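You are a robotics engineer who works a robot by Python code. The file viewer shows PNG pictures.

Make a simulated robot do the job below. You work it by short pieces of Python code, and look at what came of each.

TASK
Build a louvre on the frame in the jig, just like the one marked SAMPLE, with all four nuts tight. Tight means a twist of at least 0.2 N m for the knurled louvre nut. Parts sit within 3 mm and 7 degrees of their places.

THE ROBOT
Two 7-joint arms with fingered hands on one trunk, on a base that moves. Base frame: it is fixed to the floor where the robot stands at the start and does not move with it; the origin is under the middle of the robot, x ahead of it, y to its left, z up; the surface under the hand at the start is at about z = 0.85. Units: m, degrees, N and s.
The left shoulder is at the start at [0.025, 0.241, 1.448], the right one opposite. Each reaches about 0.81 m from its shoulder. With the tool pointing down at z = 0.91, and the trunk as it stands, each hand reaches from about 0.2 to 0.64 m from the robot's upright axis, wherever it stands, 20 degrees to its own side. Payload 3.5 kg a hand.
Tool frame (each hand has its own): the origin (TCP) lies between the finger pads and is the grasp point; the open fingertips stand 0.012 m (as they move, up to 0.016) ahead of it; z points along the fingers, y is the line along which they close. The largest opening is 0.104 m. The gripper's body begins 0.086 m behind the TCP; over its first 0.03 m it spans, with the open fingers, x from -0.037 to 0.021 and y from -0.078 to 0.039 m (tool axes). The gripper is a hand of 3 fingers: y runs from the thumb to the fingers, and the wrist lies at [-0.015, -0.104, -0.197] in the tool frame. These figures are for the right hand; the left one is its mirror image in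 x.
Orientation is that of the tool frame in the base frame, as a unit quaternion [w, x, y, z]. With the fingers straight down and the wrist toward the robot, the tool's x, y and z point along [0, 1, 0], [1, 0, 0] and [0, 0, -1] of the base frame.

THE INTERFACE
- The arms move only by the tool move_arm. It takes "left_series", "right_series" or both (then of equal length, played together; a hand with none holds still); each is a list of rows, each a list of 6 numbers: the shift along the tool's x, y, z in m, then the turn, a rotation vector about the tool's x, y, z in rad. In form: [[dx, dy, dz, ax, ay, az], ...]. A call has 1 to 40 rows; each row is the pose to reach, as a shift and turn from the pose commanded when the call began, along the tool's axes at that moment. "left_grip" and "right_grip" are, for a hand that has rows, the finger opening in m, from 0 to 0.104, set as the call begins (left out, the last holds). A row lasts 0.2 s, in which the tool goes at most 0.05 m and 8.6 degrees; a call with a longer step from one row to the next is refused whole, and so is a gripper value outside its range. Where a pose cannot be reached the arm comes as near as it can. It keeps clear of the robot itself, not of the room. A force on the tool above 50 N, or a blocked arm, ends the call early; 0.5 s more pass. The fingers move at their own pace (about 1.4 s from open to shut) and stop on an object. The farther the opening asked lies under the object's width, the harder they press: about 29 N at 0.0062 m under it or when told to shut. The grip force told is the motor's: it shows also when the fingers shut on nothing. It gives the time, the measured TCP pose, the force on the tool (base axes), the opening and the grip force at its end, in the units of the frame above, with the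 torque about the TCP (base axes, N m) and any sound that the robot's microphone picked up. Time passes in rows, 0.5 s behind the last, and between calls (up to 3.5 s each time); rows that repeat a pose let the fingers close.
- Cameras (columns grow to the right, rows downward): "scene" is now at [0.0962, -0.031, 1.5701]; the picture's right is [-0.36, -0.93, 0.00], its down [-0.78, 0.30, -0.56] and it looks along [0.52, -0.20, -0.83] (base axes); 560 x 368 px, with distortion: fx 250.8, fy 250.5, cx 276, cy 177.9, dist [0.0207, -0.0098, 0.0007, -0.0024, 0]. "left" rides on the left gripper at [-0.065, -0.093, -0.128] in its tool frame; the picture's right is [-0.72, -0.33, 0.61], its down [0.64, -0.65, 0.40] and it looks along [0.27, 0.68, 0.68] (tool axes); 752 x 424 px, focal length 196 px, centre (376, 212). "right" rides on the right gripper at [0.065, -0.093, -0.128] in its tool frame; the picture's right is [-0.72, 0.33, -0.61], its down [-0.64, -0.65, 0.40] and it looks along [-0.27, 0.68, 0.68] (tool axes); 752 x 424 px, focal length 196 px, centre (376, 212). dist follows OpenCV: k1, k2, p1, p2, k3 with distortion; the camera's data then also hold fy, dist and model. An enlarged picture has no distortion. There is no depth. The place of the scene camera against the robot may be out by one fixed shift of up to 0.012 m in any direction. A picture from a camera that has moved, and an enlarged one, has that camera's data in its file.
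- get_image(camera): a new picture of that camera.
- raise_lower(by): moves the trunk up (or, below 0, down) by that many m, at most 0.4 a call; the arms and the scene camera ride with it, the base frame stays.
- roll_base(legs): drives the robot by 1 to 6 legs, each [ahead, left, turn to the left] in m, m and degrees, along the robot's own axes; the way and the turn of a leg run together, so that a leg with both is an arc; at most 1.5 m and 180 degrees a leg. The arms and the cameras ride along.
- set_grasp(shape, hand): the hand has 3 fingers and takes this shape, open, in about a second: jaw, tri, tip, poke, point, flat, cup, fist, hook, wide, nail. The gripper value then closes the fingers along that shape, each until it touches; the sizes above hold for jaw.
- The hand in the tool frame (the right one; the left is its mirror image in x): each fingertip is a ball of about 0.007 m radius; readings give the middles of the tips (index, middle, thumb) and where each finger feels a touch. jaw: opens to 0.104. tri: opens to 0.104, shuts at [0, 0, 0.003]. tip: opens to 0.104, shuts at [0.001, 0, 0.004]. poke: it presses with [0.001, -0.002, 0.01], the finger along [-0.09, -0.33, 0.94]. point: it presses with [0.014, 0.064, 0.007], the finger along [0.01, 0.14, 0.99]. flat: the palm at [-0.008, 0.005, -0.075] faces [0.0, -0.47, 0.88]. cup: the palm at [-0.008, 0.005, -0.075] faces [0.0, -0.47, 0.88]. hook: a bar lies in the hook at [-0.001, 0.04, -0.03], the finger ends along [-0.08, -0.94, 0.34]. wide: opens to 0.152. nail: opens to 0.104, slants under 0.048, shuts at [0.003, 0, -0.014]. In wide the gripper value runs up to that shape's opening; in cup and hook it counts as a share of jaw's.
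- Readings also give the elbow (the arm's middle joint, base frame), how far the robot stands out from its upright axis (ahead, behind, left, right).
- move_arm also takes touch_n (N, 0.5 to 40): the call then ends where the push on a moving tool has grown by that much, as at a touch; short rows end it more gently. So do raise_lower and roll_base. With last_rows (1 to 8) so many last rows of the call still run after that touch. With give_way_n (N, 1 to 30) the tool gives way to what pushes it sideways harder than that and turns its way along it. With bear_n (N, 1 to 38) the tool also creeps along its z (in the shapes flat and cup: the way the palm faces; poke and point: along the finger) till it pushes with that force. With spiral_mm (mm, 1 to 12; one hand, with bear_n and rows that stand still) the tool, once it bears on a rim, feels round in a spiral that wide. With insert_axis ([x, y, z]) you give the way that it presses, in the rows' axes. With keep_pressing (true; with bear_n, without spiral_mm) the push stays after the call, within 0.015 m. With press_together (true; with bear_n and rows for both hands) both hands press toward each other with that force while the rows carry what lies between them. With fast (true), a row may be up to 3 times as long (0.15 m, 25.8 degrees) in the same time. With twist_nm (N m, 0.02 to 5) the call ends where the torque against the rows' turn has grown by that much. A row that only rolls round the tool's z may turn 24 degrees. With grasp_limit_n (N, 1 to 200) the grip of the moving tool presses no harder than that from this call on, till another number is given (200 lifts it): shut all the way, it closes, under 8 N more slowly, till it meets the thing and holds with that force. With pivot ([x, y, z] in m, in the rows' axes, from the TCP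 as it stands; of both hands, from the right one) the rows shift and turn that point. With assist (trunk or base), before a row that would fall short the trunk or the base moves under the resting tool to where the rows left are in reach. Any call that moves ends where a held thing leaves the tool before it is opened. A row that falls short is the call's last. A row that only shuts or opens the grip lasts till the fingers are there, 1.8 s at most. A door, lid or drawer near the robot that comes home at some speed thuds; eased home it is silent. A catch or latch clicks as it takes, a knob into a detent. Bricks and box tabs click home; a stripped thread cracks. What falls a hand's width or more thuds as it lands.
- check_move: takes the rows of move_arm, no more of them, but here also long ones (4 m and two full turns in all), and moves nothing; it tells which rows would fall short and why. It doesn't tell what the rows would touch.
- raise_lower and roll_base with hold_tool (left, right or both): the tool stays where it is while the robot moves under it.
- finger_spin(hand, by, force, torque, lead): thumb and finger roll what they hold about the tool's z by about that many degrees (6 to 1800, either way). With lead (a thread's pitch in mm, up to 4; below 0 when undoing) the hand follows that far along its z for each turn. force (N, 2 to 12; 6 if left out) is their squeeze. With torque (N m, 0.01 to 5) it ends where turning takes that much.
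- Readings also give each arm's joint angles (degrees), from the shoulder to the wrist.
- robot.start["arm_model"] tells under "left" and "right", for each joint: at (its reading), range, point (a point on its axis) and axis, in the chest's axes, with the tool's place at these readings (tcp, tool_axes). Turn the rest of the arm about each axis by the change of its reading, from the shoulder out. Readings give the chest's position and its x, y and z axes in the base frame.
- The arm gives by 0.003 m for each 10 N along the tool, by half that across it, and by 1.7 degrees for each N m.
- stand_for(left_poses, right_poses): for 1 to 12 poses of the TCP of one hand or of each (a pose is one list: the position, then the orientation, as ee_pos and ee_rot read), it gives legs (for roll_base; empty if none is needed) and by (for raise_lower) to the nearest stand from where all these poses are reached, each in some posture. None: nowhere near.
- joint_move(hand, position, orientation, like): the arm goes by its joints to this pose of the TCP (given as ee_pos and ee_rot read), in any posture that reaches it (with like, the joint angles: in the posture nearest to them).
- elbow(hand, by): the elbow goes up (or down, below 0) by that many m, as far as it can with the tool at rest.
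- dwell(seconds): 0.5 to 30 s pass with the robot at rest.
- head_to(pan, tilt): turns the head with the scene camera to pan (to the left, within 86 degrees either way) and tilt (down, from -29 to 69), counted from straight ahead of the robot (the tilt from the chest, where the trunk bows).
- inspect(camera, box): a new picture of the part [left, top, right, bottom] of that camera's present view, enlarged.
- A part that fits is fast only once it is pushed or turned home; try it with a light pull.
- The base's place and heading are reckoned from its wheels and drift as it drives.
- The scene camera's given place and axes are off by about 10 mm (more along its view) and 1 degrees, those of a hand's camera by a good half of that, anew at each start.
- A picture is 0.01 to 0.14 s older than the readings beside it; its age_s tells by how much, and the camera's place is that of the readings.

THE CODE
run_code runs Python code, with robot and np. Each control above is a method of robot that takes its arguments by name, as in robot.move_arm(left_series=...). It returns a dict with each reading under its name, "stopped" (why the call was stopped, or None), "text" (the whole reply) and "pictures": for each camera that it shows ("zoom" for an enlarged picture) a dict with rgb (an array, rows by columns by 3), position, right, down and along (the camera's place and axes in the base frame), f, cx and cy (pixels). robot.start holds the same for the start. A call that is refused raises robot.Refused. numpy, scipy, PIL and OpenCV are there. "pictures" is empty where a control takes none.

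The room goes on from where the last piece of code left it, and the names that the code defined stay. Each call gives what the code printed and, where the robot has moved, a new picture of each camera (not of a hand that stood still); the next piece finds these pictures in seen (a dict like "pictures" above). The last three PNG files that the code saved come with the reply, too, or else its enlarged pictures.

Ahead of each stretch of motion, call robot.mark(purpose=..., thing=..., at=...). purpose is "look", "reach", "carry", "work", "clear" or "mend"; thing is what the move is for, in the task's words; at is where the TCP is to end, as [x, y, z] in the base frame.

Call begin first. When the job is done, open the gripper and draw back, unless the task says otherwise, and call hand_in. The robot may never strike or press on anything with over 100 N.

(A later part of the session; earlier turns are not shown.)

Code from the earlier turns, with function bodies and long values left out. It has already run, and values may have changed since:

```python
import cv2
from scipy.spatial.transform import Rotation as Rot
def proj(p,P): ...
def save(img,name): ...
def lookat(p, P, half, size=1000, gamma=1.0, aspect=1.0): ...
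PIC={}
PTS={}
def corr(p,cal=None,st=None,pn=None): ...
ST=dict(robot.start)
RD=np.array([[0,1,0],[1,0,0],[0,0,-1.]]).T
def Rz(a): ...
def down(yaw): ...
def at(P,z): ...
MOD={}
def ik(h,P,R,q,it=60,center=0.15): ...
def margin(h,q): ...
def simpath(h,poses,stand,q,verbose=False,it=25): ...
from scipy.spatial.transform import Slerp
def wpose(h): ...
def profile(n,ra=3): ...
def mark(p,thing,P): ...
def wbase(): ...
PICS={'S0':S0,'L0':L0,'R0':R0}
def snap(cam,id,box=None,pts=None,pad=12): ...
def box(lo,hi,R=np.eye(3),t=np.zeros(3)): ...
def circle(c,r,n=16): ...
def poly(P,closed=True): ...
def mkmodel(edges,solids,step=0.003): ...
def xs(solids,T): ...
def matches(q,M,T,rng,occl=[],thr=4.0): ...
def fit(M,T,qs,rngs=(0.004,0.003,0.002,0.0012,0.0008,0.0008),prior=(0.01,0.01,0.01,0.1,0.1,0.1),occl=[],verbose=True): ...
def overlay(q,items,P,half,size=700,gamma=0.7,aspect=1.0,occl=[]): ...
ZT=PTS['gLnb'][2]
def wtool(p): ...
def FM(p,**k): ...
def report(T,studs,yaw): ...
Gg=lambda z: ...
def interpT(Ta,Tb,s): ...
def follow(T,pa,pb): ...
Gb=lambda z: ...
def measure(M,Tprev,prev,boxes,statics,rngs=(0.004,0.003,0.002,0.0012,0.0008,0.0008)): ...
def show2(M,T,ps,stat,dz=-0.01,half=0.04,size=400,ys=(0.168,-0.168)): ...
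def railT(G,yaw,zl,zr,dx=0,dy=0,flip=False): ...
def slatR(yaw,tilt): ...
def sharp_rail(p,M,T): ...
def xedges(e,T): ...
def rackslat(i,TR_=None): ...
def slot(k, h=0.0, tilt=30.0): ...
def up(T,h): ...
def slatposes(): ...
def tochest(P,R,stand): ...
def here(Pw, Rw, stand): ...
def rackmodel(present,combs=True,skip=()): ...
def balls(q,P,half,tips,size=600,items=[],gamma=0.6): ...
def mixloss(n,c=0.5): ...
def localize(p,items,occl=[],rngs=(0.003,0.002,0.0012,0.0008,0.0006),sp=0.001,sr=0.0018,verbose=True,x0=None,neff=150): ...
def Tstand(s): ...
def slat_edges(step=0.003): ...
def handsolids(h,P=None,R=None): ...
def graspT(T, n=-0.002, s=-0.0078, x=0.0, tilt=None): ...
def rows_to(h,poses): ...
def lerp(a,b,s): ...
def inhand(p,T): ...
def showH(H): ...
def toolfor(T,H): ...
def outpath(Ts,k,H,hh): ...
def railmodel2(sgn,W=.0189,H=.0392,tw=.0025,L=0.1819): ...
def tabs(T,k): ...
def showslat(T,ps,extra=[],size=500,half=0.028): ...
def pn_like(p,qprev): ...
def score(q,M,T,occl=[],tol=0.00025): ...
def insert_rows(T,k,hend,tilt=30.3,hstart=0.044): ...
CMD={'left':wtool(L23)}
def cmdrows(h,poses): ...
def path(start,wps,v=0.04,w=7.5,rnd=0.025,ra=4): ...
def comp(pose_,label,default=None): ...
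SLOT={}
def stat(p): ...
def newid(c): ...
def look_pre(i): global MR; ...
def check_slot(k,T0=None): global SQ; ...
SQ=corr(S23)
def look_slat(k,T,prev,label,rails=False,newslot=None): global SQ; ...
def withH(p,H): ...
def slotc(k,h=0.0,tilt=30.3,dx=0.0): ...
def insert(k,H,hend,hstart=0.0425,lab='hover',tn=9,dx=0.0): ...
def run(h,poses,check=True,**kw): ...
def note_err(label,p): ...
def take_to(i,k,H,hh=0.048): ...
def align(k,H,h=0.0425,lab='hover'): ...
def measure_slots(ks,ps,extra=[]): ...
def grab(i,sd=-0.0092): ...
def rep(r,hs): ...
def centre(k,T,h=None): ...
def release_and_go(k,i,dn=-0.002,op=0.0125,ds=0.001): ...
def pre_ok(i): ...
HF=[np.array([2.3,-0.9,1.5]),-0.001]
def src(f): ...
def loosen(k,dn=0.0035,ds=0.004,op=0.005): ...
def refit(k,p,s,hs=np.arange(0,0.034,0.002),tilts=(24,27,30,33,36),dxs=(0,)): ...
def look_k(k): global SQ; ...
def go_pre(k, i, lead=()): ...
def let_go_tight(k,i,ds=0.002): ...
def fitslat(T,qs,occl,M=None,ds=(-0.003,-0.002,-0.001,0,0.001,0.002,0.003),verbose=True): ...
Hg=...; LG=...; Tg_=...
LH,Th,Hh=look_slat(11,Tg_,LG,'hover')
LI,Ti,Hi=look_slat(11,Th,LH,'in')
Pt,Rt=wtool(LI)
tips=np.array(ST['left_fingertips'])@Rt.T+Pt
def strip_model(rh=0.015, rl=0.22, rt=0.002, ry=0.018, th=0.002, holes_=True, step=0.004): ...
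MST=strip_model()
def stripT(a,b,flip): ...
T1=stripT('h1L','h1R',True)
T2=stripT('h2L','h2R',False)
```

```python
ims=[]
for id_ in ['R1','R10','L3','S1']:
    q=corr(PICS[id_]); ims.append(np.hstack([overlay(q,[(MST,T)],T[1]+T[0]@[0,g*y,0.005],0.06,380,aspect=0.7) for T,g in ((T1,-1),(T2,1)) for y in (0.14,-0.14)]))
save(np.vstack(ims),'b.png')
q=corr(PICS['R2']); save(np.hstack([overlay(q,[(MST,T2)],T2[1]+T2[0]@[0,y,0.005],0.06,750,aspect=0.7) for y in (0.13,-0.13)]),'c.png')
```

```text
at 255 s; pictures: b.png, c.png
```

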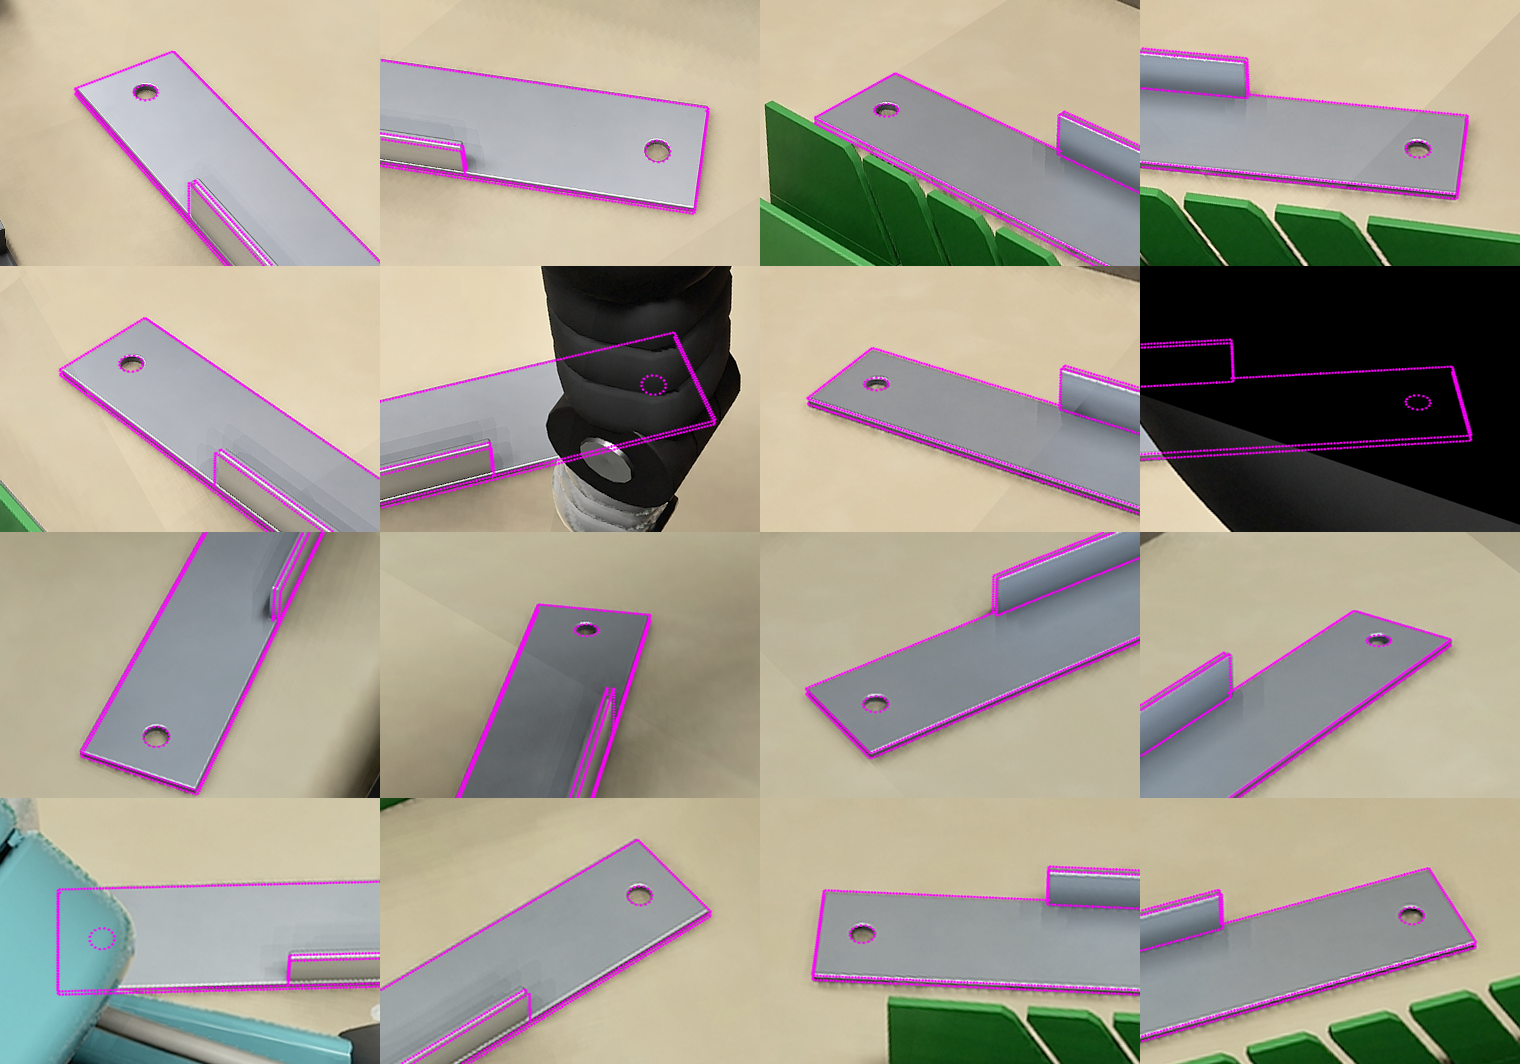

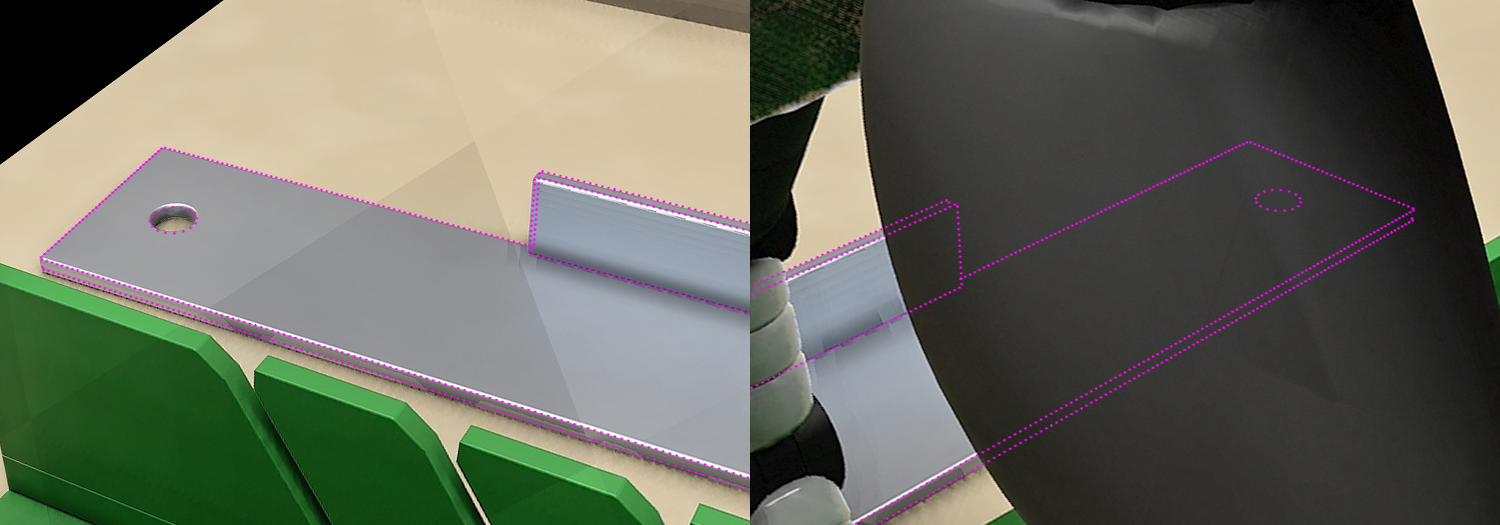

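```python
qs=[corr(PICS[i]) for i in ['R1','R10','L3','R2','S1','S10','R9','L9']]
best=[]
for th in (0.002,0.0025,0.003):
  for top in (0.0162,0.0166,0.017):
    for rt in (0.002,0.0025,0.003):
        M=strip_model(rh=top-th,rt=rt,ry=0.019-rt/2,th=th); sc=0; Ts=[]
        for T in (T1,T2):
            Tf=fit(M,T,qs,rngs=(0.001,0.0006),prior=(0.002,0.002,0.0003,0.001,0.001,0.02),verbose=False); sc+=sum(score(q,M,Tf,[]) for q in qs); Ts.append(Tf)
        best.append((sc,th,top,rt,Ts))
best.sort(key=lambda a:-a[0])
for b in best[:8]: print(round(b[0]),b[1:4],[t[1].round(4) for t in b[4]])
```

```text
4865 (0.002, 0.0166, 0.0025) [array([ 0.6217, -0.2589,  0.8475]), array([ 0.8245, -0.2707,  0.8478])]
4773 (0.002, 0.017, 0.0025) [array([ 0.6217, -0.2589,  0.8475]), array([ 0.8245, -0.2706,  0.8477])]
4767 (0.0025, 0.017, 0.0025) [array([ 0.6218, -0.2589,  0.8473]), array([ 0.8247, -0.2707,  0.8474])]
4682 (0.002, 0.0162, 0.0025) [array([ 0.6217, -0.259 ,  0.8475]), array([ 0.8246, -0.2707,  0.8478])]
4674 (0.0025, 0.0166, 0.0025) [array([ 0.6218, -0.2589,  0.8474]), array([ 0.8247, -0.2707,  0.8475])]
4616 (0.0025, 0.017, 0.003) [array([ 0.6218, -0.2589,  0.8473]), array([ 0.825 , -0.2707,  0.8473])]
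4612 (0.003, 0.017, 0.0025) [array([ 0.6218, -0.2591,  0.847 ]), array([ 0.8243, -0.2707,  0.8477])]
4593 (0.002, 0.0166, 0.003) [array([ 0.6216, -0.2589,  0.8476]), array([ 0.8247, -0.2707,  0.8478])]
at 255 s; pictures: none, as the robot has not moved
```

```python
MST=strip_model(rh=0.0146,rt=0.0025,ry=0.01775,th=0.002); T1,T2=best[0][4]
print(Rot.from_matrix(T1[0]).as_euler('xyz',degrees=True),Rot.from_matrix(T2[0]).as_euler('xyz',degrees=True))
print(RD, {h:(MOD[h]['lo'],MOD[h]['hi']) for h in MOD})
ZR=0.8972
def Gs(side,z=ZR):
    # strip on the far (+1) or near (-1) rail
    a,b=('sFL','sFR') if side>0 else ('sNL','sNR'); d=PTS[a]-PTS[b]; yaw=np.degrees(np.arctan2(-d[0],d[1]))
    return Rz(yaw+(0 if side>0 else 180)),at((PTS[a]+PTS[b])/2,z)
def ribgrasp(T,side,zt=0.013,dy=0.0):
    yaw=np.degrees(np.arctan2(T[0][1,0]*side,T[0][0,0]*side))
    return T[1]+T[0]@[0.01775,dy*side,zt],down(yaw)
q0=np.array(ST['left_joint angles']); import itertools,time
seeds=[q0,np.array([20,30,-30,90,30,-30,-10.]),np.array([-20,30,-20,90,0,0,0.])]
def best_ik(h,P,R,stand,seeds=seeds):
    out=[]
    for s in seeds:
        q,err,pts=ik(h,*tochest(P,R,stand),s,it=50); out.append((margin(h,q).min() if err<1e-3 else -err*1000,q,pts))
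    return max(out,key=lambda a:a[0])
tg={'farpick':ribgrasp(T2,1),'farplace':ribgrasp(Gs(1),1),'nearpick':ribgrasp(T1,-1),'nearplace':ribgrasp(Gs(-1,ZR+0.025),-1)}
t0=time.time()
for st in [(0.11,-0.45,-25),(0.11,-0.45,-15),(0.11,-0.35,-25),(0.11,-0.55,-15),(0.11,-0.55,-25),(0.11,-0.4,-35),(0.05,-0.45,-25),(0.0,-0.45,-15),(0.0,-0.45,0)]:
    for zs in (1.25,1.33,1.45):
        print(st,zs,{k:round(float(best_ik('left',*v,st+(zs,))[0])) for k,v in tg.items()})
print(time.time()-t0)
```

```text
[   0.0177   -1.0734 -176.627 ] [-0.0373 -0.3682 -3.6677]
[[ 0.  1.  0.]
 [ 1.  0.  0.]
 [ 0.  0. -1.]] {'left': (array([ -66.,  -23., -147.,    2., -164., -115., -172.]), array([170., 147., 147., 144., 164., 115., 172.])), 'right': (array([ -66.,  -23., -147.,    2., -164., -115., -172.]), array([170., 147., 147., 144., 164., 115., 172.]))}
(0.11, -0.45, -25) 1.25 {'farpick': 62, 'farplace': -30, 'nearpick': 17, 'nearplace': -146}
(0.11, -0.45, -25) 1.33 {'farpick': 41, 'farplace': 10, 'nearpick': 31, 'nearplace': -46}
(0.11, -0.45, -25) 1.45 {'farpick': -60, 'farplace': 36, 'nearpick': 61, 'nearplace': 19}
(0.11, -0.45, -15) 1.25 {'farpick': 43, 'farplace': 2, 'nearpick': 24, 'nearplace': -188}
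(0.11, -0.45, -15) 1.33 {'farpick': -21, 'farplace': 15, 'nearpick': 38, 'nearplace': -74}
(0.11, -0.45, -15) 1.45 {'farpick': -161, 'farplace': 41, 'nearpick': 57, 'nearplace': 19}
(0.11, -0.35, -25) 1.25 {'farpick': 58, 'farplace': -13, 'nearpick': 21, 'nearplace': -189}
(0.11, -0.35, -25) 1.33 {'farpick': 33, 'farplace': 12, 'nearpick': 35, 'nearplace': -49}
(0.11, -0.35, -25) 1.45 {'farpick': -69, 'farplace': 38, 'nearpick': 54, 'nearplace': 20}
(0.11, -0.55, -15) 1.25 {'farpick': 40, 'farplace': 7, 'nearpick': 26, 'nearplace': -128}
(0.11, -0.55, -15) 1.33 {'farpick': -39, 'farplace': 19, 'nearpick': 40, 'nearplace': -9}
(0.11, -0.55, -15) 1.45 {'farpick': -175, 'farplace': 45, 'nearpick': 67, 'nearplace': 24}
(0.11, -0.55, -25) 1.25 {'farpick': 58, 'farplace': 4, 'nearpick': 21, 'nearplace': -72}
(0.11, -0.55, -25) 1.33 {'farpick': 33, 'farplace': 16, 'nearpick': 35, 'nearplace': 2}
(0.11, -0.55, -25) 1.45 {'farpick': -102, 'farplace': 41, 'nearpick': 60, 'nearplace': 25}
(0.11, -0.4, -35) 1.25 {'farpick': 66, 'farplace': -81, 'nearpick': 12, 'nearplace': -174}
(0.11, -0.4, -35) 1.33 {'farpick': 57, 'farplace': 6, 'nearpick': 26, 'nearplace': -50}
(0.11, -0.4, -35) 1.45 {'farpick': -36, 'farplace': 32, 'nearpick': 55, 'nearplace': 19}
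(0.05, -0.45, -25) 1.25 {'farpick': 23, 'farplace': 7, 'nearpick': 29, 'nearplace': -230}
(0.05, -0.45, -25) 1.33 {'farpick': -47, 'farplace': 19, 'nearpick': 43, 'nearplace': -63}
(0.05, -0.45, -25) 1.45 {'farpick': -101, 'farplace': 45, 'nearpick': 63, 'nearplace': 20}
(0.0, -0.45, -15) 1.25 {'farpick': -96, 'farplace': 24, 'nearpick': 50, 'nearplace': -142}
(0.0, -0.45, -15) 1.33 {'farpick': -182, 'farplace': 36, 'nearpick': 61, 'nearplace': -6}
(0.0, -0.45, -15) 1.45 {'farpick': -174, 'farplace': 62, 'nearpick': 34, 'nearplace': 25}
(0.0, -0.45, 0) 1.25 {'farpick': -163, 'farplace': 39, 'nearpick': 50, 'nearplace': -41}
(0.0, -0.45, 0) 1.33 {'farpick': -163, 'farplace': 50, 'nearpick': 43, 'nearplace': 7}
(0.0, -0.45, 0) 1.45 {'farpick': -252, 'farplace': 49, 'nearpick': -38, 'nearplace': 32}
11.638248443603516
at 255 s; pictures: none, as the robot has not moved
```

```python
def small(id_,w=750):
    im=PICS[id_]['rgb']; return cv2.resize(im,(w,int(im.shape[0]*w/im.shape[1])),interpolation=cv2.INTER_AREA)
def pad(im,h): return np.pad(im,((0,max(0,h-im.shape[0])),(0,0),(0,0)))[:h]
ids=['R5','S5','L14','S14','R9','L10']
save(np.vstack([np.hstack([pad(small(a),480),pad(small(b),480)]) for a,b in zip(ids[::2],ids[1::2])]),'b.png')
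for i in ids: print(i,PICS[i]['rgb'].shape,PICS[i].get('tool',[None])[0])
```

```text
R5 (2267, 2983, 3) [ 0.5006 -0.2444  0.9045]
S5 (1006, 1306, 3) None
L14 (2147, 2565, 3) [ 0.3476 -0.2336  0.9337]
S14 (775, 1363, 3) None
R9 (2410, 2266, 3) [ 0.595  -0.2037  1.0682]
L10 (2529, 3114, 3) [0.8278 0.1695 0.8713]
at 255 s; pictures: b.png
```

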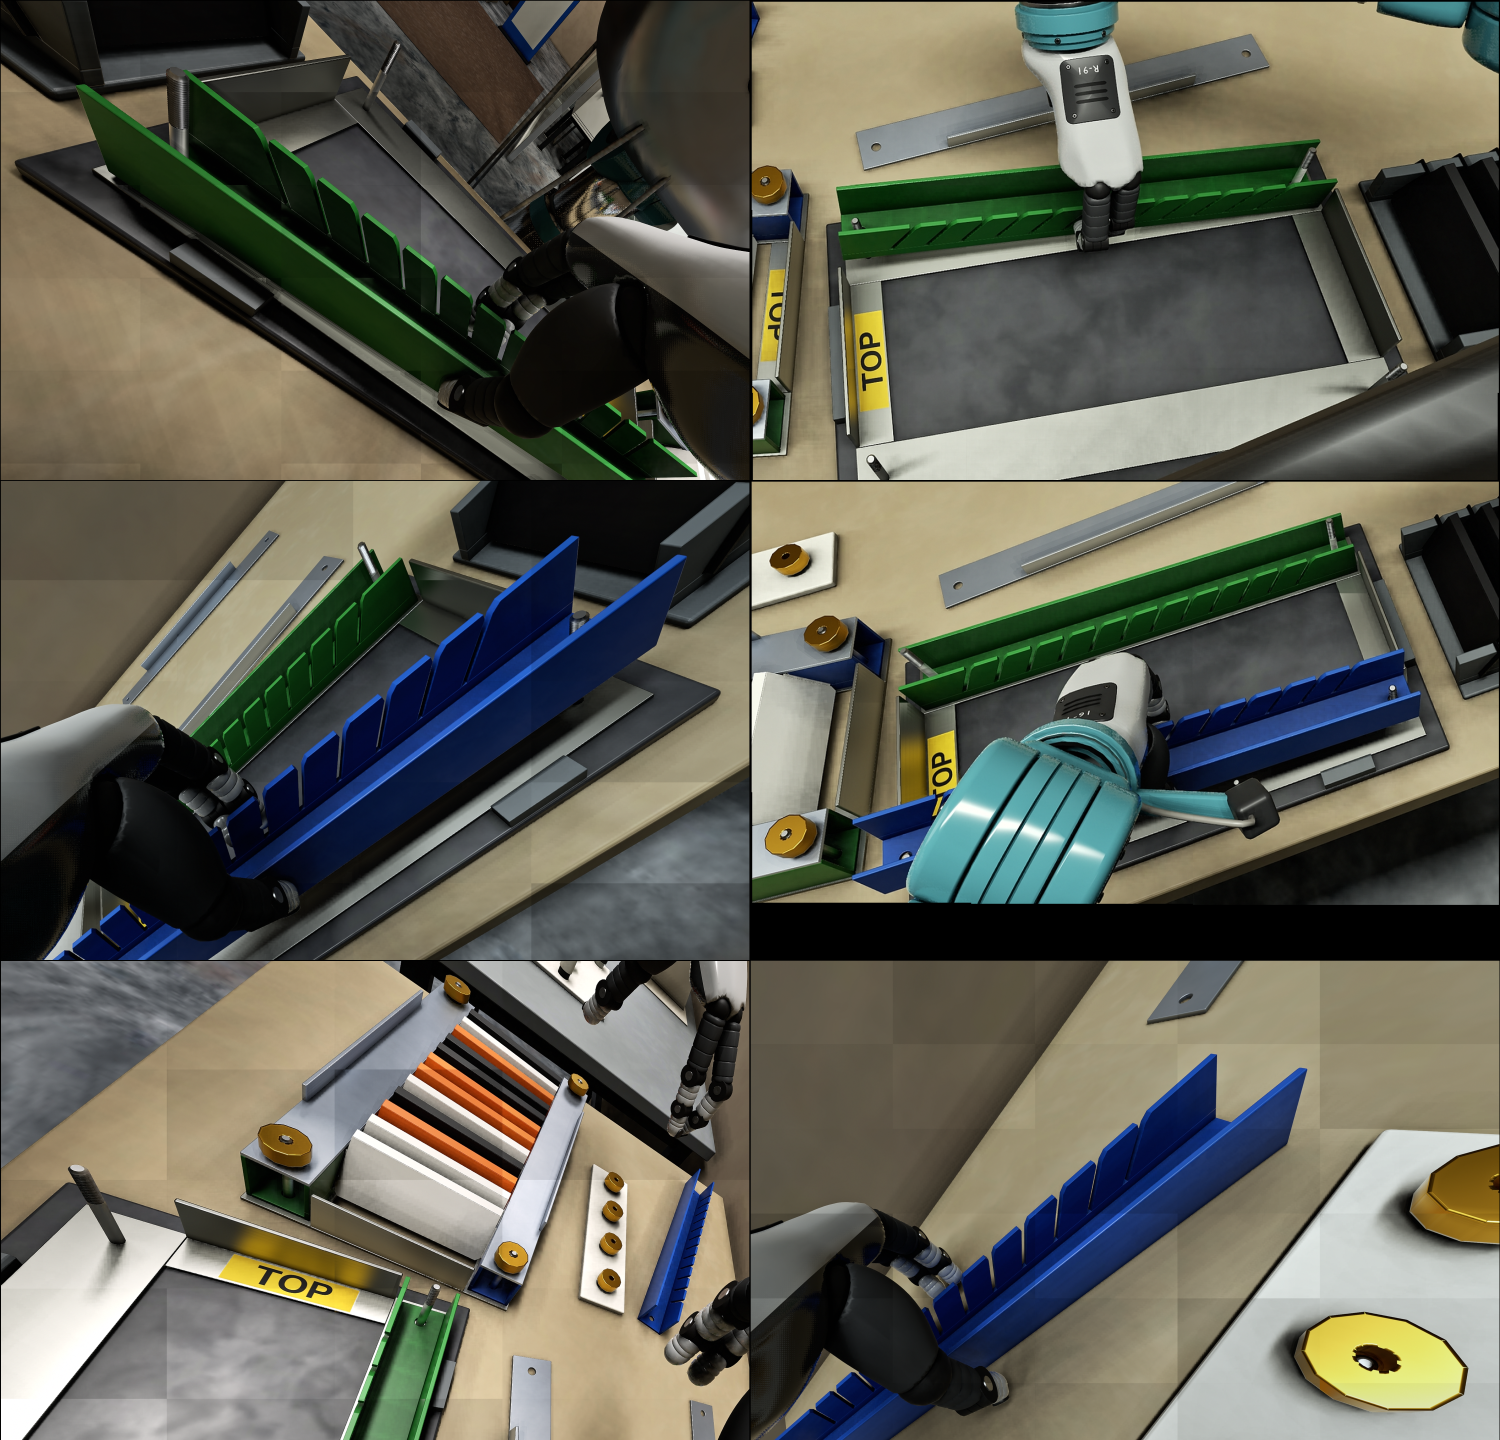

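```python
T1=(Rz(-176.627),at(T1[1],ZT)); T2=(Rz(-3.668),at(T2[1],ZT))
bx,by,bh=wbase(); print(bx,by,bh)
Pc,Rc=CMD['left']; Rk=slot(11)[0]
gp=ribgrasp(T1,-1); pl=ribgrasp(Gs(-1),-1)
a=(Pc+Rk[:,2]*0.03,Rc)
way=path(CMD['left'],[a,(at(a[0]+[0.02,0.0,0],0.975),Rc),(at(gp[0]+[-0.02,-0.01,0],0.96),gp[1]),(at(gp[0],0.90),gp[1]),gp],v=0.04,rnd=0.02)
way2=path(gp,[(at(gp[0],0.965),gp[1]),(at(pl[0],0.965),pl[1]),pl],v=0.04,rnd=0.02)
for zs in (1.348,1.40,1.45):
    w,e,o=simpath('left',way,(bx,by,bh,zs),q0); w2,e2,o2=simpath('left',way2,(bx,by,bh,zs),o[-1]); print(zs,len(way),round(w),round(e,4),o[-1].round(),'|',round(w2),round(e2,4),o2[-1].round())
simpath('left',way+way2,(bx,by,bh,1.348),q0,verbose=True);
```

```text
0.02409256481572561 -0.6963287173413409 -14.827838450162547
1.348 22 29 0.0 [ 33.  65. -63.  63.  59. -20.  32.] | 17 0.0 [  58.  107. -128.  112.  -56.  -22.  145.]
1.4 22 38 0.0 [ 32.  53. -62.  44.  76. -15.   9.] | 13 0.0 [  20.   93. -101.  103.  -61.  -33.  159.]
1.45 22 2 0.0422 [ 36.  30. -25.   4. 103. -21. -63.] | 0 1.3141 [ 13.  83. -96.  92. 117.  34. -18.]
[ 0.412 -0.392  0.92 ] [ 38.  77. -70. 111.  74. -55. -45.] err 0.0000 mg 33 j4 elbow [ 0.08  0.53 -0.07] wrist [ 0.3   0.4  -0.19]
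[ 0.412 -0.399  0.934] [ 39.  78. -69. 114.  74. -58. -44.] err 0.0000 mg 30 j4 elbow [ 0.09  0.53 -0.06] wrist [ 0.3   0.39 -0.18]
[ 0.42  -0.403  0.955] [ 42.  78. -68. 115.  76. -61. -44.] err 0.0000 mg 29 j4 elbow [ 0.09  0.53 -0.06] wrist [ 0.31  0.39 -0.16]
[ 0.435 -0.4    0.975] [ 44.  79. -66. 114.  79. -63. -44.] err 0.0000 mg 30 j4 elbow [ 0.09  0.53 -0.05] wrist [ 0.32  0.4  -0.14]
[ 0.446 -0.39   0.974] [ 43.  81. -66. 112.  80. -59. -40.] err 0.0000 mg 32 j4 elbow [ 0.08  0.53 -0.05] wrist [ 0.32  0.42 -0.14]
[ 0.457 -0.38   0.972] [ 42.  82. -65. 110.  81. -55. -37.] err 0.0000 mg 34 j4 elbow [ 0.08  0.54 -0.04] wrist [ 0.32  0.43 -0.14]
[ 0.468 -0.371  0.971] [ 41.  83. -65. 108.  81. -51. -33.] err 0.0000 mg 36 j4 elbow [ 0.07  0.54 -0.04] wrist [ 0.32  0.45 -0.14]
[ 0.479 -0.361  0.97 ] [ 41.  84. -65. 106.  81. -47. -28.] err 0.0000 mg 38 j4 elbow [ 0.07  0.54 -0.04] wrist [ 0.32  0.46 -0.14]
[ 0.49  -0.352  0.969] [ 40.  84. -64. 104.  81. -44. -23.] err 0.0000 mg 40 j4 elbow [ 0.06  0.54 -0.03] wrist [ 0.31  0.48 -0.15]
[ 0.501 -0.342  0.968] [ 39.  85. -64. 102.  80. -41. -17.] err 0.0000 mg 42 j4 elbow [ 0.06  0.54 -0.03] wrist [ 0.31  0.49 -0.15]
[ 0.512 -0.332  0.967] [ 38.  85. -64. 100.  78. -38. -11.] err 0.0000 mg 44 j4 elbow [ 0.06  0.54 -0.03] wrist [ 0.31  0.5  -0.15]
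[ 0.523 -0.323  0.966] [ 37.  85. -64.  98.  76. -35.  -4.] err 0.0000 mg 46 j4 elbow [ 0.06  0.54 -0.03] wrist [ 0.31  0.51 -0.16]
[ 0.535 -0.313  0.965] [ 37.  85. -64.  97.  73. -33.   4.] err 0.0000 mg 47 j4 elbow [ 0.06  0.54 -0.03] wrist [ 0.31  0.51 -0.16]
[ 0.546 -0.303  0.964] [ 36.  85. -63.  95.  69. -31.  13.] err 0.0000 mg 49 j4 elbow [ 0.06  0.54 -0.04] wrist [ 0.31  0.52 -0.16]
[ 0.557 -0.294  0.963] [ 35.  84. -63.  93.  65. -30.  22.] err 0.0000 mg 51 j4 elbow [ 0.06  0.54 -0.04] wrist [ 0.31  0.53 -0.17]
[ 0.568 -0.284  0.962] [ 35.  83. -62.  91.  60. -29.  32.] err 0.0000 mg 53 j4 elbow [ 0.07  0.54 -0.04] wrist [ 0.31  0.53 -0.17]
[ 0.579 -0.274  0.96 ] [ 34.  82. -61.  89.  55. -30.  42.] err 0.0000 mg 55 j4 elbow [ 0.07  0.54 -0.05] wrist [ 0.32  0.54 -0.18]
[ 0.592 -0.266  0.935] [ 33.  77. -61.  82.  54. -28.  43.] err 0.0000 mg 62 j4 elbow [ 0.08  0.53 -0.07] wrist [ 0.33  0.54 -0.2 ]
[ 0.602 -0.261  0.907] [ 34.  72. -62.  74.  56. -25.  38.] err 0.0000 mg 70 j4 elbow [ 0.1   0.52 -0.09] wrist [ 0.34  0.55 -0.23]
[ 0.604 -0.26   0.884] [ 33.  68. -63.  68.  57. -22.  35.] err 0.0000 mg 66 j4 elbow [ 0.11  0.51 -0.1 ] wrist [ 0.34  0.55 -0.25]
[ 0.604 -0.26   0.868] [ 33.  66. -63.  65.  58. -20.  34.] err 0.0000 mg 63 j4 elbow [ 0.11  0.51 -0.11] wrist [ 0.34  0.55 -0.27]
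[ 0.604 -0.26   0.861] [ 33.  65. -63.  63.  59. -20.  32.] err 0.0000 mg 61 j4 elbow [ 0.11  0.5  -0.12] wrist [ 0.34  0.55 -0.28]
[ 0.604 -0.26   0.868] [ 33.  66. -62.  65.  58. -21.  33.] err 0.0000 mg 63 j4 elbow [ 0.11  0.51 -0.12] wrist [ 0.34  0.55 -0.27]
[ 0.604 -0.26   0.884] [ 33.  68. -61.  68.  57. -22.  35.] err 0.0000 mg 66 j4 elbow [ 0.1   0.51 -0.11] wrist [ 0.34  0.55 -0.25]
[ 0.604 -0.26   0.908] [ 33.  72. -60.  73.  57. -25.  36.] err 0.0000 mg 71 j4 elbow [ 0.1   0.52 -0.09] wrist [ 0.34  0.55 -0.23]
[ 0.604 -0.26   0.939] [ 34.  76. -59.  78.  58. -28.  37.] err 0.0000 mg 66 j4 elbow [ 0.09  0.53 -0.07] wrist [ 0.34  0.55 -0.2 ]
[ 0.586 -0.258  0.965] [ 33.  82. -59.  86.  58. -29.  41.] err 0.0000 mg 58 j4 elbow [ 0.07  0.54 -0.05] wrist [ 0.32  0.55 -0.17]
[ 0.548 -0.254  0.965] [ 27.  89. -60.  94.  50. -24.  52.] err 0.0000 mg 50 j4 elbow [ 0.05  0.54 -0.02] wrist [ 0.28  0.55 -0.17]
[ 0.509 -0.25   0.965] [ 24.  96. -65. 101.  36. -19.  69.] err 0.0000 mg 43 j4 elbow [0.03 0.54 0.01] wrist [ 0.24  0.54 -0.18]
[ 0.47  -0.245  0.965] [ 28. 101. -75. 107.  16. -16.  89.] err 0.0000 mg 37 j4 elbow [0.01 0.54 0.03] wrist [ 0.2   0.54 -0.18]
[ 0.431 -0.241  0.965] [ 37. 105. -89. 112.  -2. -15. 103.] err 0.0000 mg 32 j4 elbow [-0.01  0.54  0.04] wrist [ 0.16  0.53 -0.18]
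[ 0.392 -0.237  0.965] [  46.  110. -101.  116.  -16.  -15.  112.] err 0.0000 mg 28 j4 elbow [-0.04  0.53  0.05] wrist [ 0.12  0.53 -0.18]
[ 0.353 -0.233  0.965] [  54.  115. -113.  119.  -28.  -14.  118.] err 0.0000 mg 25 j4 elbow [-0.07  0.53  0.05] wrist [ 0.09  0.53 -0.18]
[ 0.326 -0.23   0.957] [  61.  118. -122.  119.  -37.  -13.  122.] err 0.0000 mg 25 j4 elbow [-0.09  0.52  0.04] wrist [ 0.06  0.52 -0.19]
[ 0.325 -0.23   0.934] [  66.  115. -128.  116.  -44.  -15.  128.] err 0.0000 mg 19 j3 elbow [-0.08  0.52  0.03] wrist [ 0.06  0.52 -0.21]
[ 0.325 -0.23   0.918] [  65.  111. -131.  114.  -51.  -18.  137.] err 0.0000 mg 16 j3 elbow [-0.07  0.53  0.02] wrist [ 0.06  0.52 -0.23]
[ 0.325 -0.23   0.91 ] [  58.  107. -128.  112.  -56.  -22.  145.] err 0.0000 mg 19 j3 elbow [-0.05  0.54  0.02] wrist [ 0.06  0.52 -0.24]
at 255 s; pictures: none, as the robot has not moved
```

```python
allp=way[1::2]+[gp]+way2[1::2]+[pl]
print(len(allp)); r=robot.check_move(left_series=cmdrows('left',allp)); print(r['text'])
for st in [(0.12,-0.30,-25),(0.115,-0.35,-25),(0.115,-0.35,-30),(0.12,-0.25,-30),(0.12,-0.25,-35),(0.10,-0.3,-35)]:
    o={k:round(float(best_ik('left',*v,st+(zs,))[0])) for k,v,zs in (('farpick',ribgrasp(T2,1),1.33),('farplace',ribgrasp(Gs(1),1),1.45))}
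    for nm,P in (('n1',(0.70,0.04,0.872)),('n4',(0.70,0.21,0.872)),('FL',at(PTS['sFL'],0.92)),('FR',at(PTS['sFR'],0.92)),('NL',at(PTS['sNL'],0.92)),('NR',at(PTS['sNR'],0.92))):
        o[nm]=[round(float(best_ik('left',np.array(P),down(y),st+(1.45,))[0])) for y in (0,-45,-90)]
    print(st,o)
```

```text
20
every row is in reach
left fingertips at the last pose, as now bent (base frame): [[0.333, -0.239, 0.91], [0.334, -0.222, 0.91], [0.322, -0.234, 0.911]]
(0.12, -0.3, -25) {'farpick': 30, 'farplace': 40, 'n1': [54, -7, -70], 'n4': [-49, -93, -152], 'FL': [32, 40, 48], 'FR': [31, 46, 52], 'NL': [23, 27, 34], 'NR': [25, 39, 40]}
(0.115, -0.35, -25) {'farpick': 37, 'farplace': 37, 'n1': [43, -31, -84], 'n4': [-67, -136, -192], 'FL': [35, 35, 49], 'FR': [33, 46, 56], 'NL': [25, 32, 40], 'NR': [27, 33, 34]}
(0.115, -0.35, -30) {'farpick': 48, 'farplace': 35, 'n1': [48, -26, -88], 'n4': [-61, -132, -212], 'FL': [33, 19, 59], 'FR': [31, 42, 51], 'NL': [26, 33, 40], 'NR': [25, 31, 32]}
(0.12, -0.25, -30) {'farpick': 33, 'farplace': 40, 'n1': [64, 39, -43], 'n4': [24, -63, -124], 'FL': [30, 36, 49], 'FR': [27, 42, 48], 'NL': [22, 24, 29], 'NR': [19, 36, 44]}
(0.12, -0.25, -35) {'farpick': 46, 'farplace': 38, 'n1': [60, 44, -36], 'n4': [28, -59, -139], 'FL': [28, 34, 47], 'FR': [29, 46, 54], 'NL': [23, 25, 24], 'NR': [20, 38, 42]}
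(0.1, -0.3, -35) {'farpick': 44, 'farplace': 37, 'n1': [55, -8, -72], 'n4': [-43, -103, -196], 'FL': [31, 36, 55], 'FR': [30, 47, 55], 'NL': [24, 29, 35], 'NR': [22, 36, 36]}
at 255 s; pictures: scene
```

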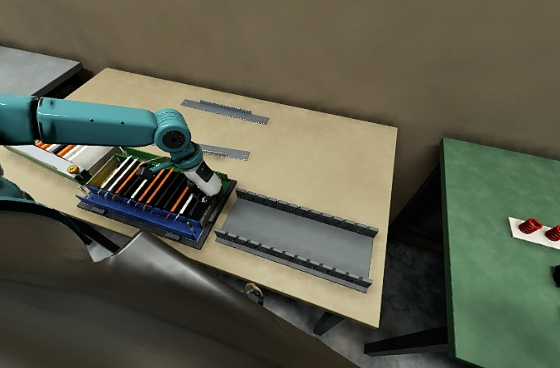

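```python
gp=ribgrasp(T1,-1,zt=0.0145); pre=comp((gp[0]+[0,0,0.024],gp[1]),'pre')
Pc,Rc=CMD['left']; Rk=slot(11)[0]; a=(Pc+Rk[:,1]*-0.0025+Rk[:,2]*0.002,Rc); b=(a[0]+Rk[:,2]*0.028,Rc)
Rm=Slerp([0,1],Rot.from_matrix([Rc,pre[1]]))([0.12,0.9]).as_matrix()
poses=[a,a,a]+path(a,[b,(at(b[0]+[0.015,0.0,0],0.975),Rm[0]),(at(pre[0]+[-0.015,-0.01,0],0.955),Rm[1]),(at(pre[0],0.915),pre[1]),pre],v=0.042,w=8,rnd=0.02,ra=4)+[pre]
print(len(poses)); mark('reach','near cover strip',gp[0])
r=run('left',poses,left_grip=0.0125); SLOT[11]=slotc(11,0,32.3)
def look_rib(T,label='rib'):
    p=snap('left',newid('L'),pts=[T[1]+T[0]@[x,y,z] for x in (-0.03,0.03) for y in (-0.19,-0.1,0,0.1,0.19) for z in (0,0.04)],pad=6)
    localize(p,[(MST,T)],handsolids('left'),rngs=(0.004,0.003,0.002,0.0012,0.0008,0.0006)); note_err(label,p)
    Pt,Rt=wtool(p); tips=np.array(ST['left_fingertips'])@Rt.T+Pt; print('tips rel. rib',(((tips-T[1])@T[0]-[0.01775,0,0])*1000).round(1).tolist())
    save(np.hstack([overlay(corr(p),[(MST,T)],T[1]+T[0]@[0,y,0.005],0.06,500,occl=handsolids('left')) for y in (-0.14,0,0.14)]),'b.png'); return p
LP=look_rib(T1)
s=snap('scene',newid('S'),[70,130,250,250]); localize(s,stat(s),handsolids('left'),x0=pn_like(s,SQ),sp=0.0015); SQ=corr(s)
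save(overlay(corr(s),stat(s),slot(8)[1]+[0,0,-0.01],0.15,1200,aspect=0.7),'c.png')
```

```text
22
t 259.8 stopped: None
  left [ 0.6034 -0.2596  0.8871] yaw 3.3 F [-0.2, 0.2, -0.3] T [-0.01, 0.01, -0.03] w 0.0151 g 0.0 touch None
L121 loc n 249 inl 0.75 [-0.44  1.99 -0.53] [ 0.059 -0.141  0.168]
err rib [ 0.47  1.58 -1.2 ] [ 0.11 -0.16  0.44]
tips rel. rib [[-11.3, 2.7, 34.1], [-11.7, -13.2, 34.4], [16.0, -2.8, 36.2]]
S122 loc n 5874 inl 0.79 [-1.2  -1.22 -1.67] [0.262 0.141 0.057]
at 260 s; pictures: scene, left, b.png, c.png
```

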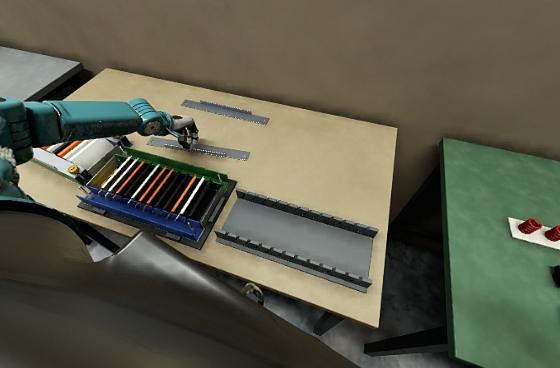

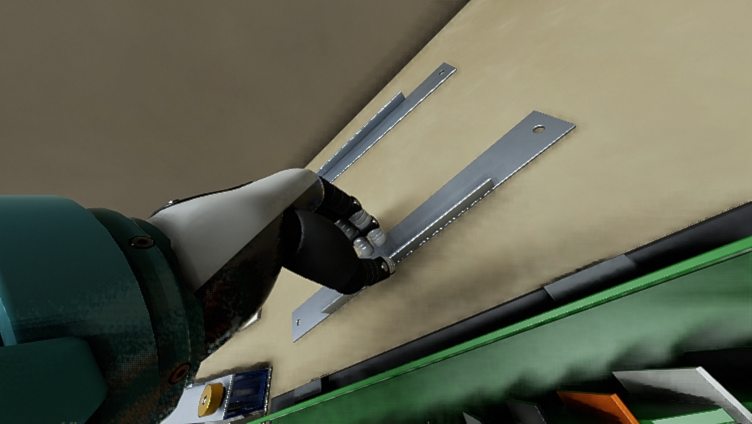

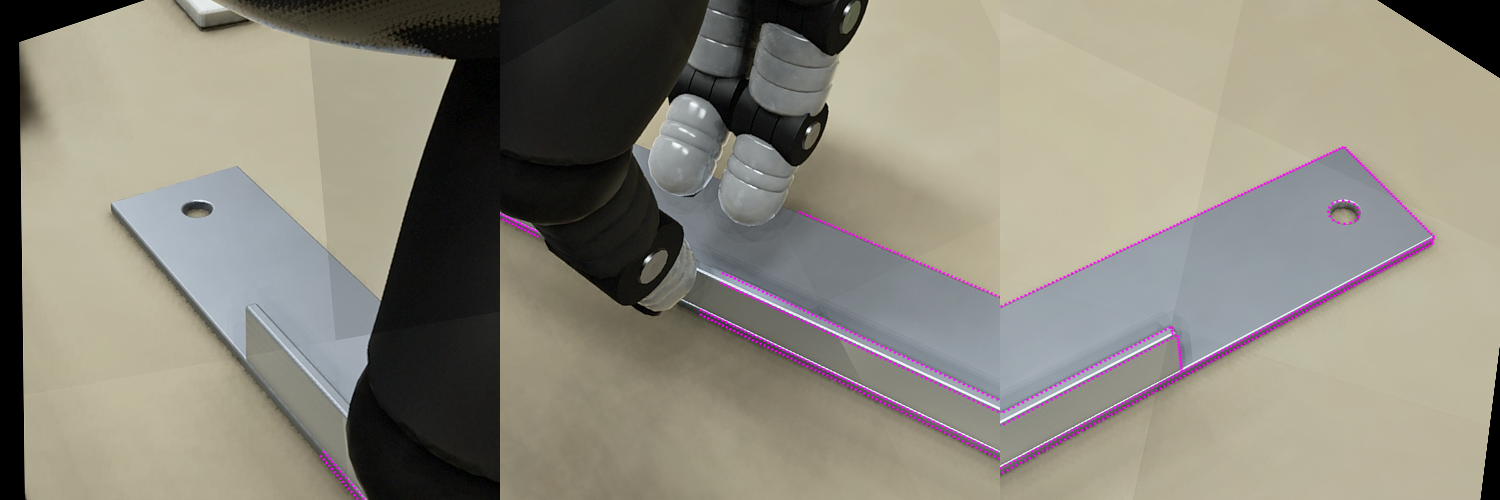

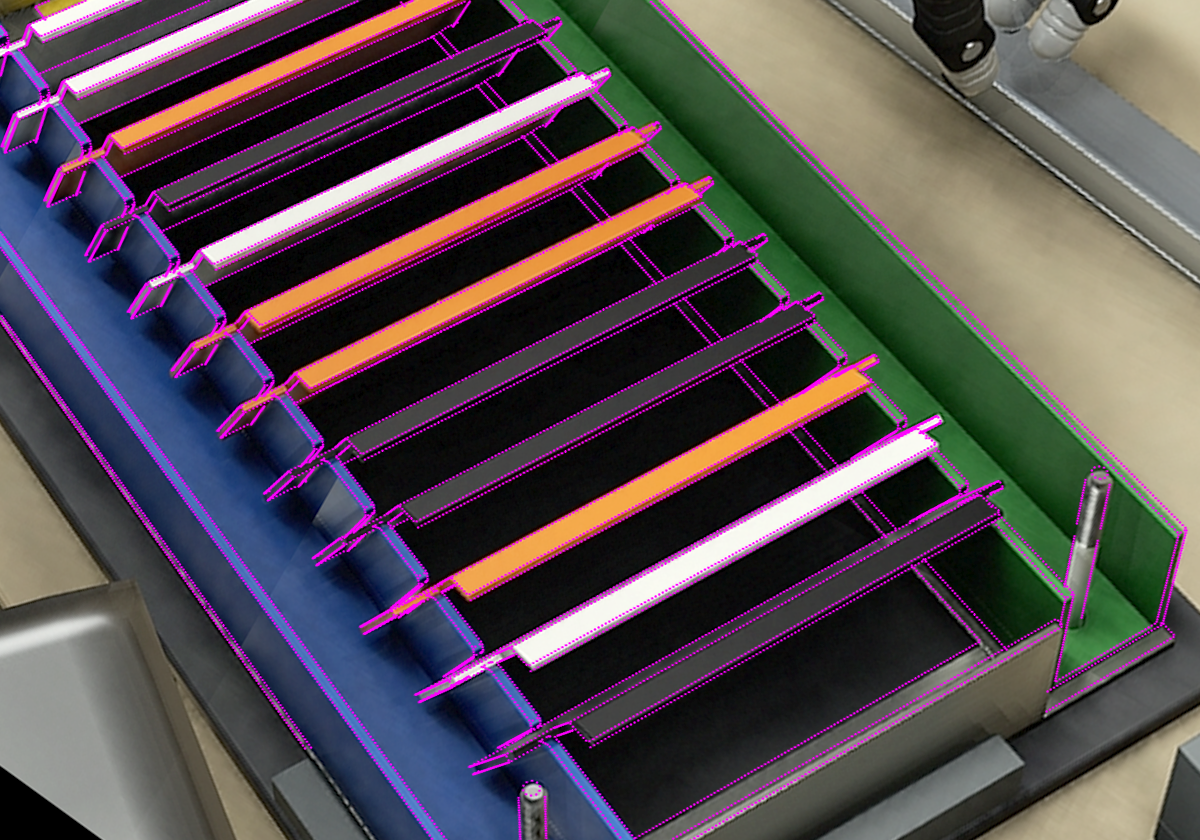

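```python
def handsolids(h,P=None,R=None):
    if P is None: P,R=wpose(h)
    g=1 if h=='right' else -1; w=max(0,ST[h+'_width'])/2
    def b(lo,hi):
        lo=np.array(lo,float); hi=np.array(hi,float); lo[0],hi[0]=sorted([g*lo[0],g*hi[0]]); return box(lo,hi)
    so=[b([-.009,-w-.017,-.015],[.009,-w,.011]),b([-.009,-w*.7-.03,-.04],[.01,-w*.7-.012,-.012]),b([-.01,-.044,-.085],[.012,-.018,-.04]),b([-.019,w,-.008],[.014,w+.022,.011]),b([-.022,w*.6+.015,-.06],[.018,w*.6+.04,-.005]),b([-.03,-.07,-.16],[.018,.036,-.105]),b([-.03,-.045,-.105],[.018,.036,-.075])]
    return xs(so,(R,P))
localize(LP,[(MST,T1)],handsolids('left'),rngs=(0.004,0.003,0.002,0.0012,0.0008,0.0006),sp=0.0015); note_err('rib',LP)
def grab_rib(T,side,zt=0.0145):
    g=ribgrasp(T,side,zt=zt); g=(g[0]+g[1]@[-0.0012,0.0004,0],g[1]); a=comp((g[0]+[0,0,0.021],g[1]),'rib'); b=comp(g,'rib')
    r=run('left',[lerp(a,b,s) for s in np.r_[0,profile(6,2)]],touch_n=3)
    assert r['stopped'] is None
    r=run('left',[b]*3,left_grip=0.0); print(ST['left_fingertips'])
    p=snap('left',newid('L'),pts=[T[1]+T[0]@[x,y,z] for x in (-0.03,0.03) for y in (-0.19,-0.1,0,0.1,0.19) for z in (0,0.04)],pad=6)
    Tn=fit(MST,T,[corr(p,pn=PIC[LP['id']])],occl=handsolids('left')); PIC[p['id']]=PIC[LP['id']].copy(); note_err('ribg',p)
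    H=inhand(p,Tn); print('in hand',(H[1]*1000).round(2),Rot.from_matrix(H[0]@(ribgrasp(T,side)[1].T@T[0]).T).as_euler('xyz',degrees=True).round(2))
    save(np.hstack([overlay(corr(p),[(MST,Tn)],Tn[1]+Tn[0]@[0,y,0.005],0.06,500,occl=handsolids('left')) for y in (-0.14,0,0.14)]),'b.png'); return p,Tn,H
LG,Tg_,Hg=grab_rib(T1,-1)
```

```text
L121 loc n 378 inl 0.80 [-1.11  2.76  0.46] [ 0.073 -0.111  0.037]
err rib [-0.1   2.17 -0.24] [ 0.12 -0.13  0.31]
t 261.6 stopped: None
  left [ 0.6051 -0.2639  0.8606] yaw 3.2 F [-0.3, -1.0, 0.7] T [0.01, 0.01, 0.0] w 0.0151 g 0.2 touch [[-0.0102, 0.0131, 0.0118], None, None]
t 263.1 stopped: None
  left [ 0.6049 -0.2639  0.8606] yaw 3.2 F [0.4, -0.22, 0.66] T [-0.02, -0.05, 0.04] w 0.0 g 29.0 touch [[-0.0071, 0.001, 0.0041], [0.0103, 0.0008, 0.0026], [-0.0002, -0.0017, 0.0015]]
[[-0.0061, 0.0051, 0.0036], [0.0103, 0.0061, 0.0031], [0.0004, -0.0059, 0.0021]]
fit n [337] inl 0.81 d [-0.44  0.05  0.59] [-0.15  1.28 -0.3 ] sd [0.05 0.07 0.05] [0.03 0.08 0.02]
err ribg [ 0.26  1.32 -0.41] [ 0.19 -0.02  0.08]
in hand [ 2.2  16.61 13.71] [ 1.18 -0.14  0.07]
at 263 s; pictures: scene, left, b.png
```

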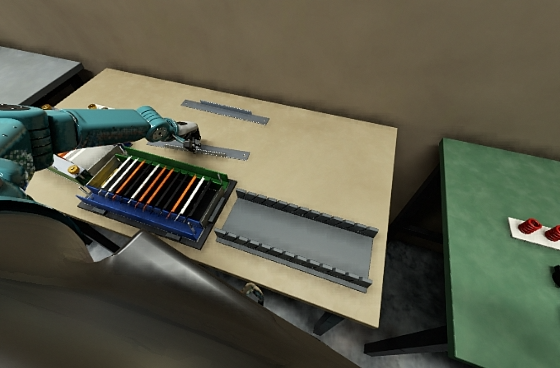

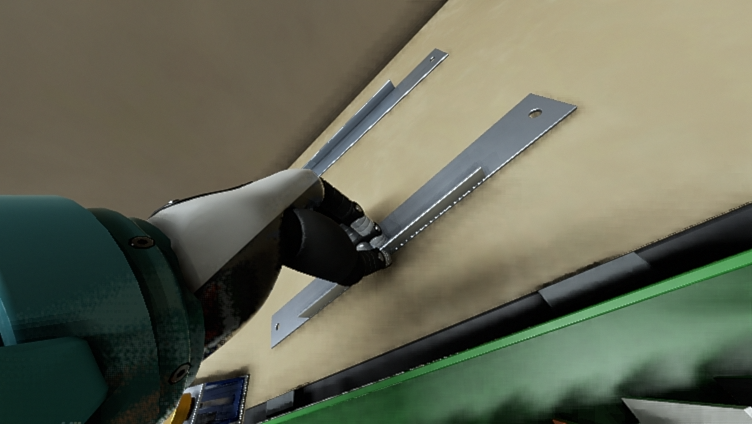

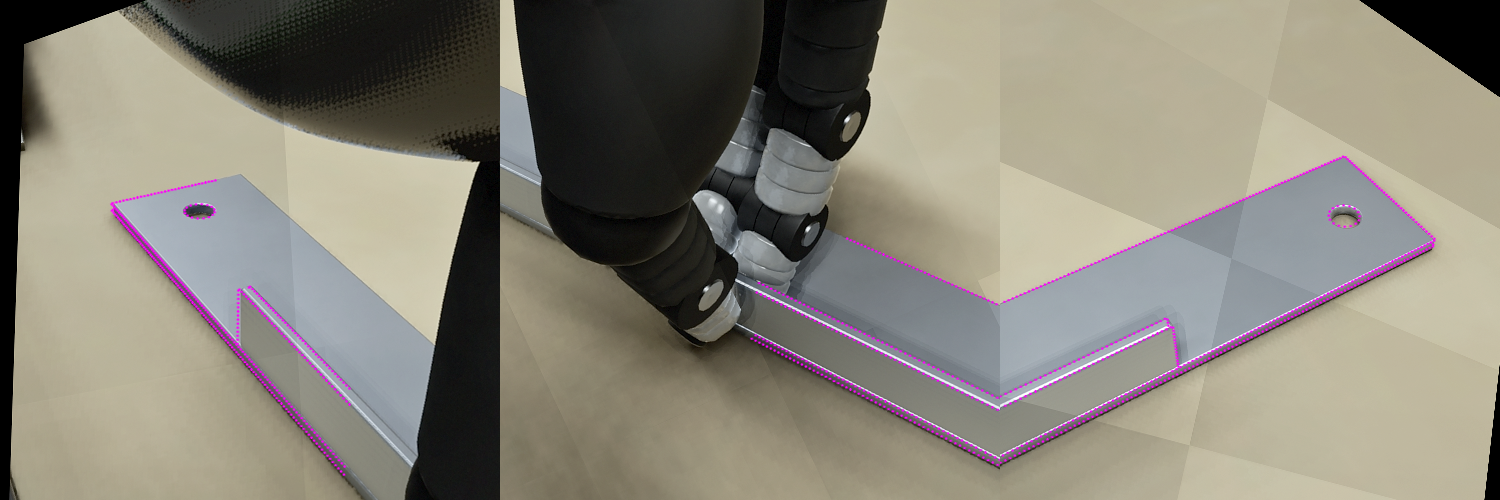

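```python
mark('carry','near cover strip',ribgrasp(Gs(-1),-1)[0])
Pc,Rc=CMD['left']
r=run('left',path(CMD['left'],[(Pc+[0,0,0.03],Rc),(Pc+[-0.012,0,0.085],Rc)],v=0.02,rnd=0.02,ra=5))
def strip_pts(T): return [T[1]+T[0]@[x,y,z] for x in (-0.035,0.035) for y in (-0.2,-0.1,0,0.1,0.2) for z in (-0.03,0.04)]
Tn=follow(Tg_,LG,LG); Pt,Rt=wpose('left'); Tn=(Rt@Hg[0],Pt+Rt@Hg[1])
LA=snap('left',newid('L'),pts=strip_pts(Tn),pad=10); PIC[LA['id']]=PIC[LG['id']].copy(); Tn=follow(Tg_,LG,LA)
def fitstrip(T,qs,occl,side,verbose=True,rolls=(-6,-3,0,3,6),pitches=(0,)):
    c=[]; piv=T[1]+T[0]@[0.01775,0,0.011]
    for a in rolls:
        for b in pitches:
            dR=Rot.from_rotvec(T[0]@np.radians([b,a,0])).as_matrix(); Ta=(dR@T[0],dR@(T[1]-piv)+piv)
            Ta=fit(MST,Ta,qs,rngs=(0.004,0.003,0.002,0.0012,0.0008,0.0006),prior=(0.002,0.002,0.002,0.1,0.1,0.1),occl=occl,verbose=False)
            c.append((sum(score(q,MST,Ta,occl) for q in qs),Ta))
    if verbose: print('cands',[int(a[0]) for a in c])
    return max(c,key=lambda a:a[0])[1]
def showHs(H,side):
    R0=ribgrasp(Gs(side),side)[1].T@Gs(side)[0]; print('in hand',(H[1]*1000).round(2),Rot.from_matrix(H[0]@R0.T).as_euler('xyz',degrees=True).round(2))
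Ta=fitstrip(Tn,[corr(LA)],handsolids('left'),-1,pitches=(-2,0,2)); Ha=inhand(LA,Ta); showHs(Ha,-1)
save(np.hstack([overlay(corr(LA),[(MST,Ta)],Ta[1]+Ta[0]@[0,y,0.005],0.06,500,occl=handsolids('left')) for y in (-0.14,0,0.14)]),'b.png')
```

```text
t 264.9 stopped: None
  left [ 0.5931 -0.2643  0.9465] yaw 3.2 F [0.0, -0.5, -1.4] T [0.01, 0.03, -0.01] w 0.0 g 29.1 touch [[-0.0068, 0.0012, 0.0035], [0.0099, 0.0007, 0.0029], [0.0006, -0.0017, 0.0022]]
cands [151, 273, 181, 274, 274, 255, 273, 273, 132, 258, 273, 265, 232, 274, 270]
in hand [ 2.58 15.81 15.55] [ 7.42 -0.08 -0.61]
at 265 s; pictures: scene, left, b.png
```

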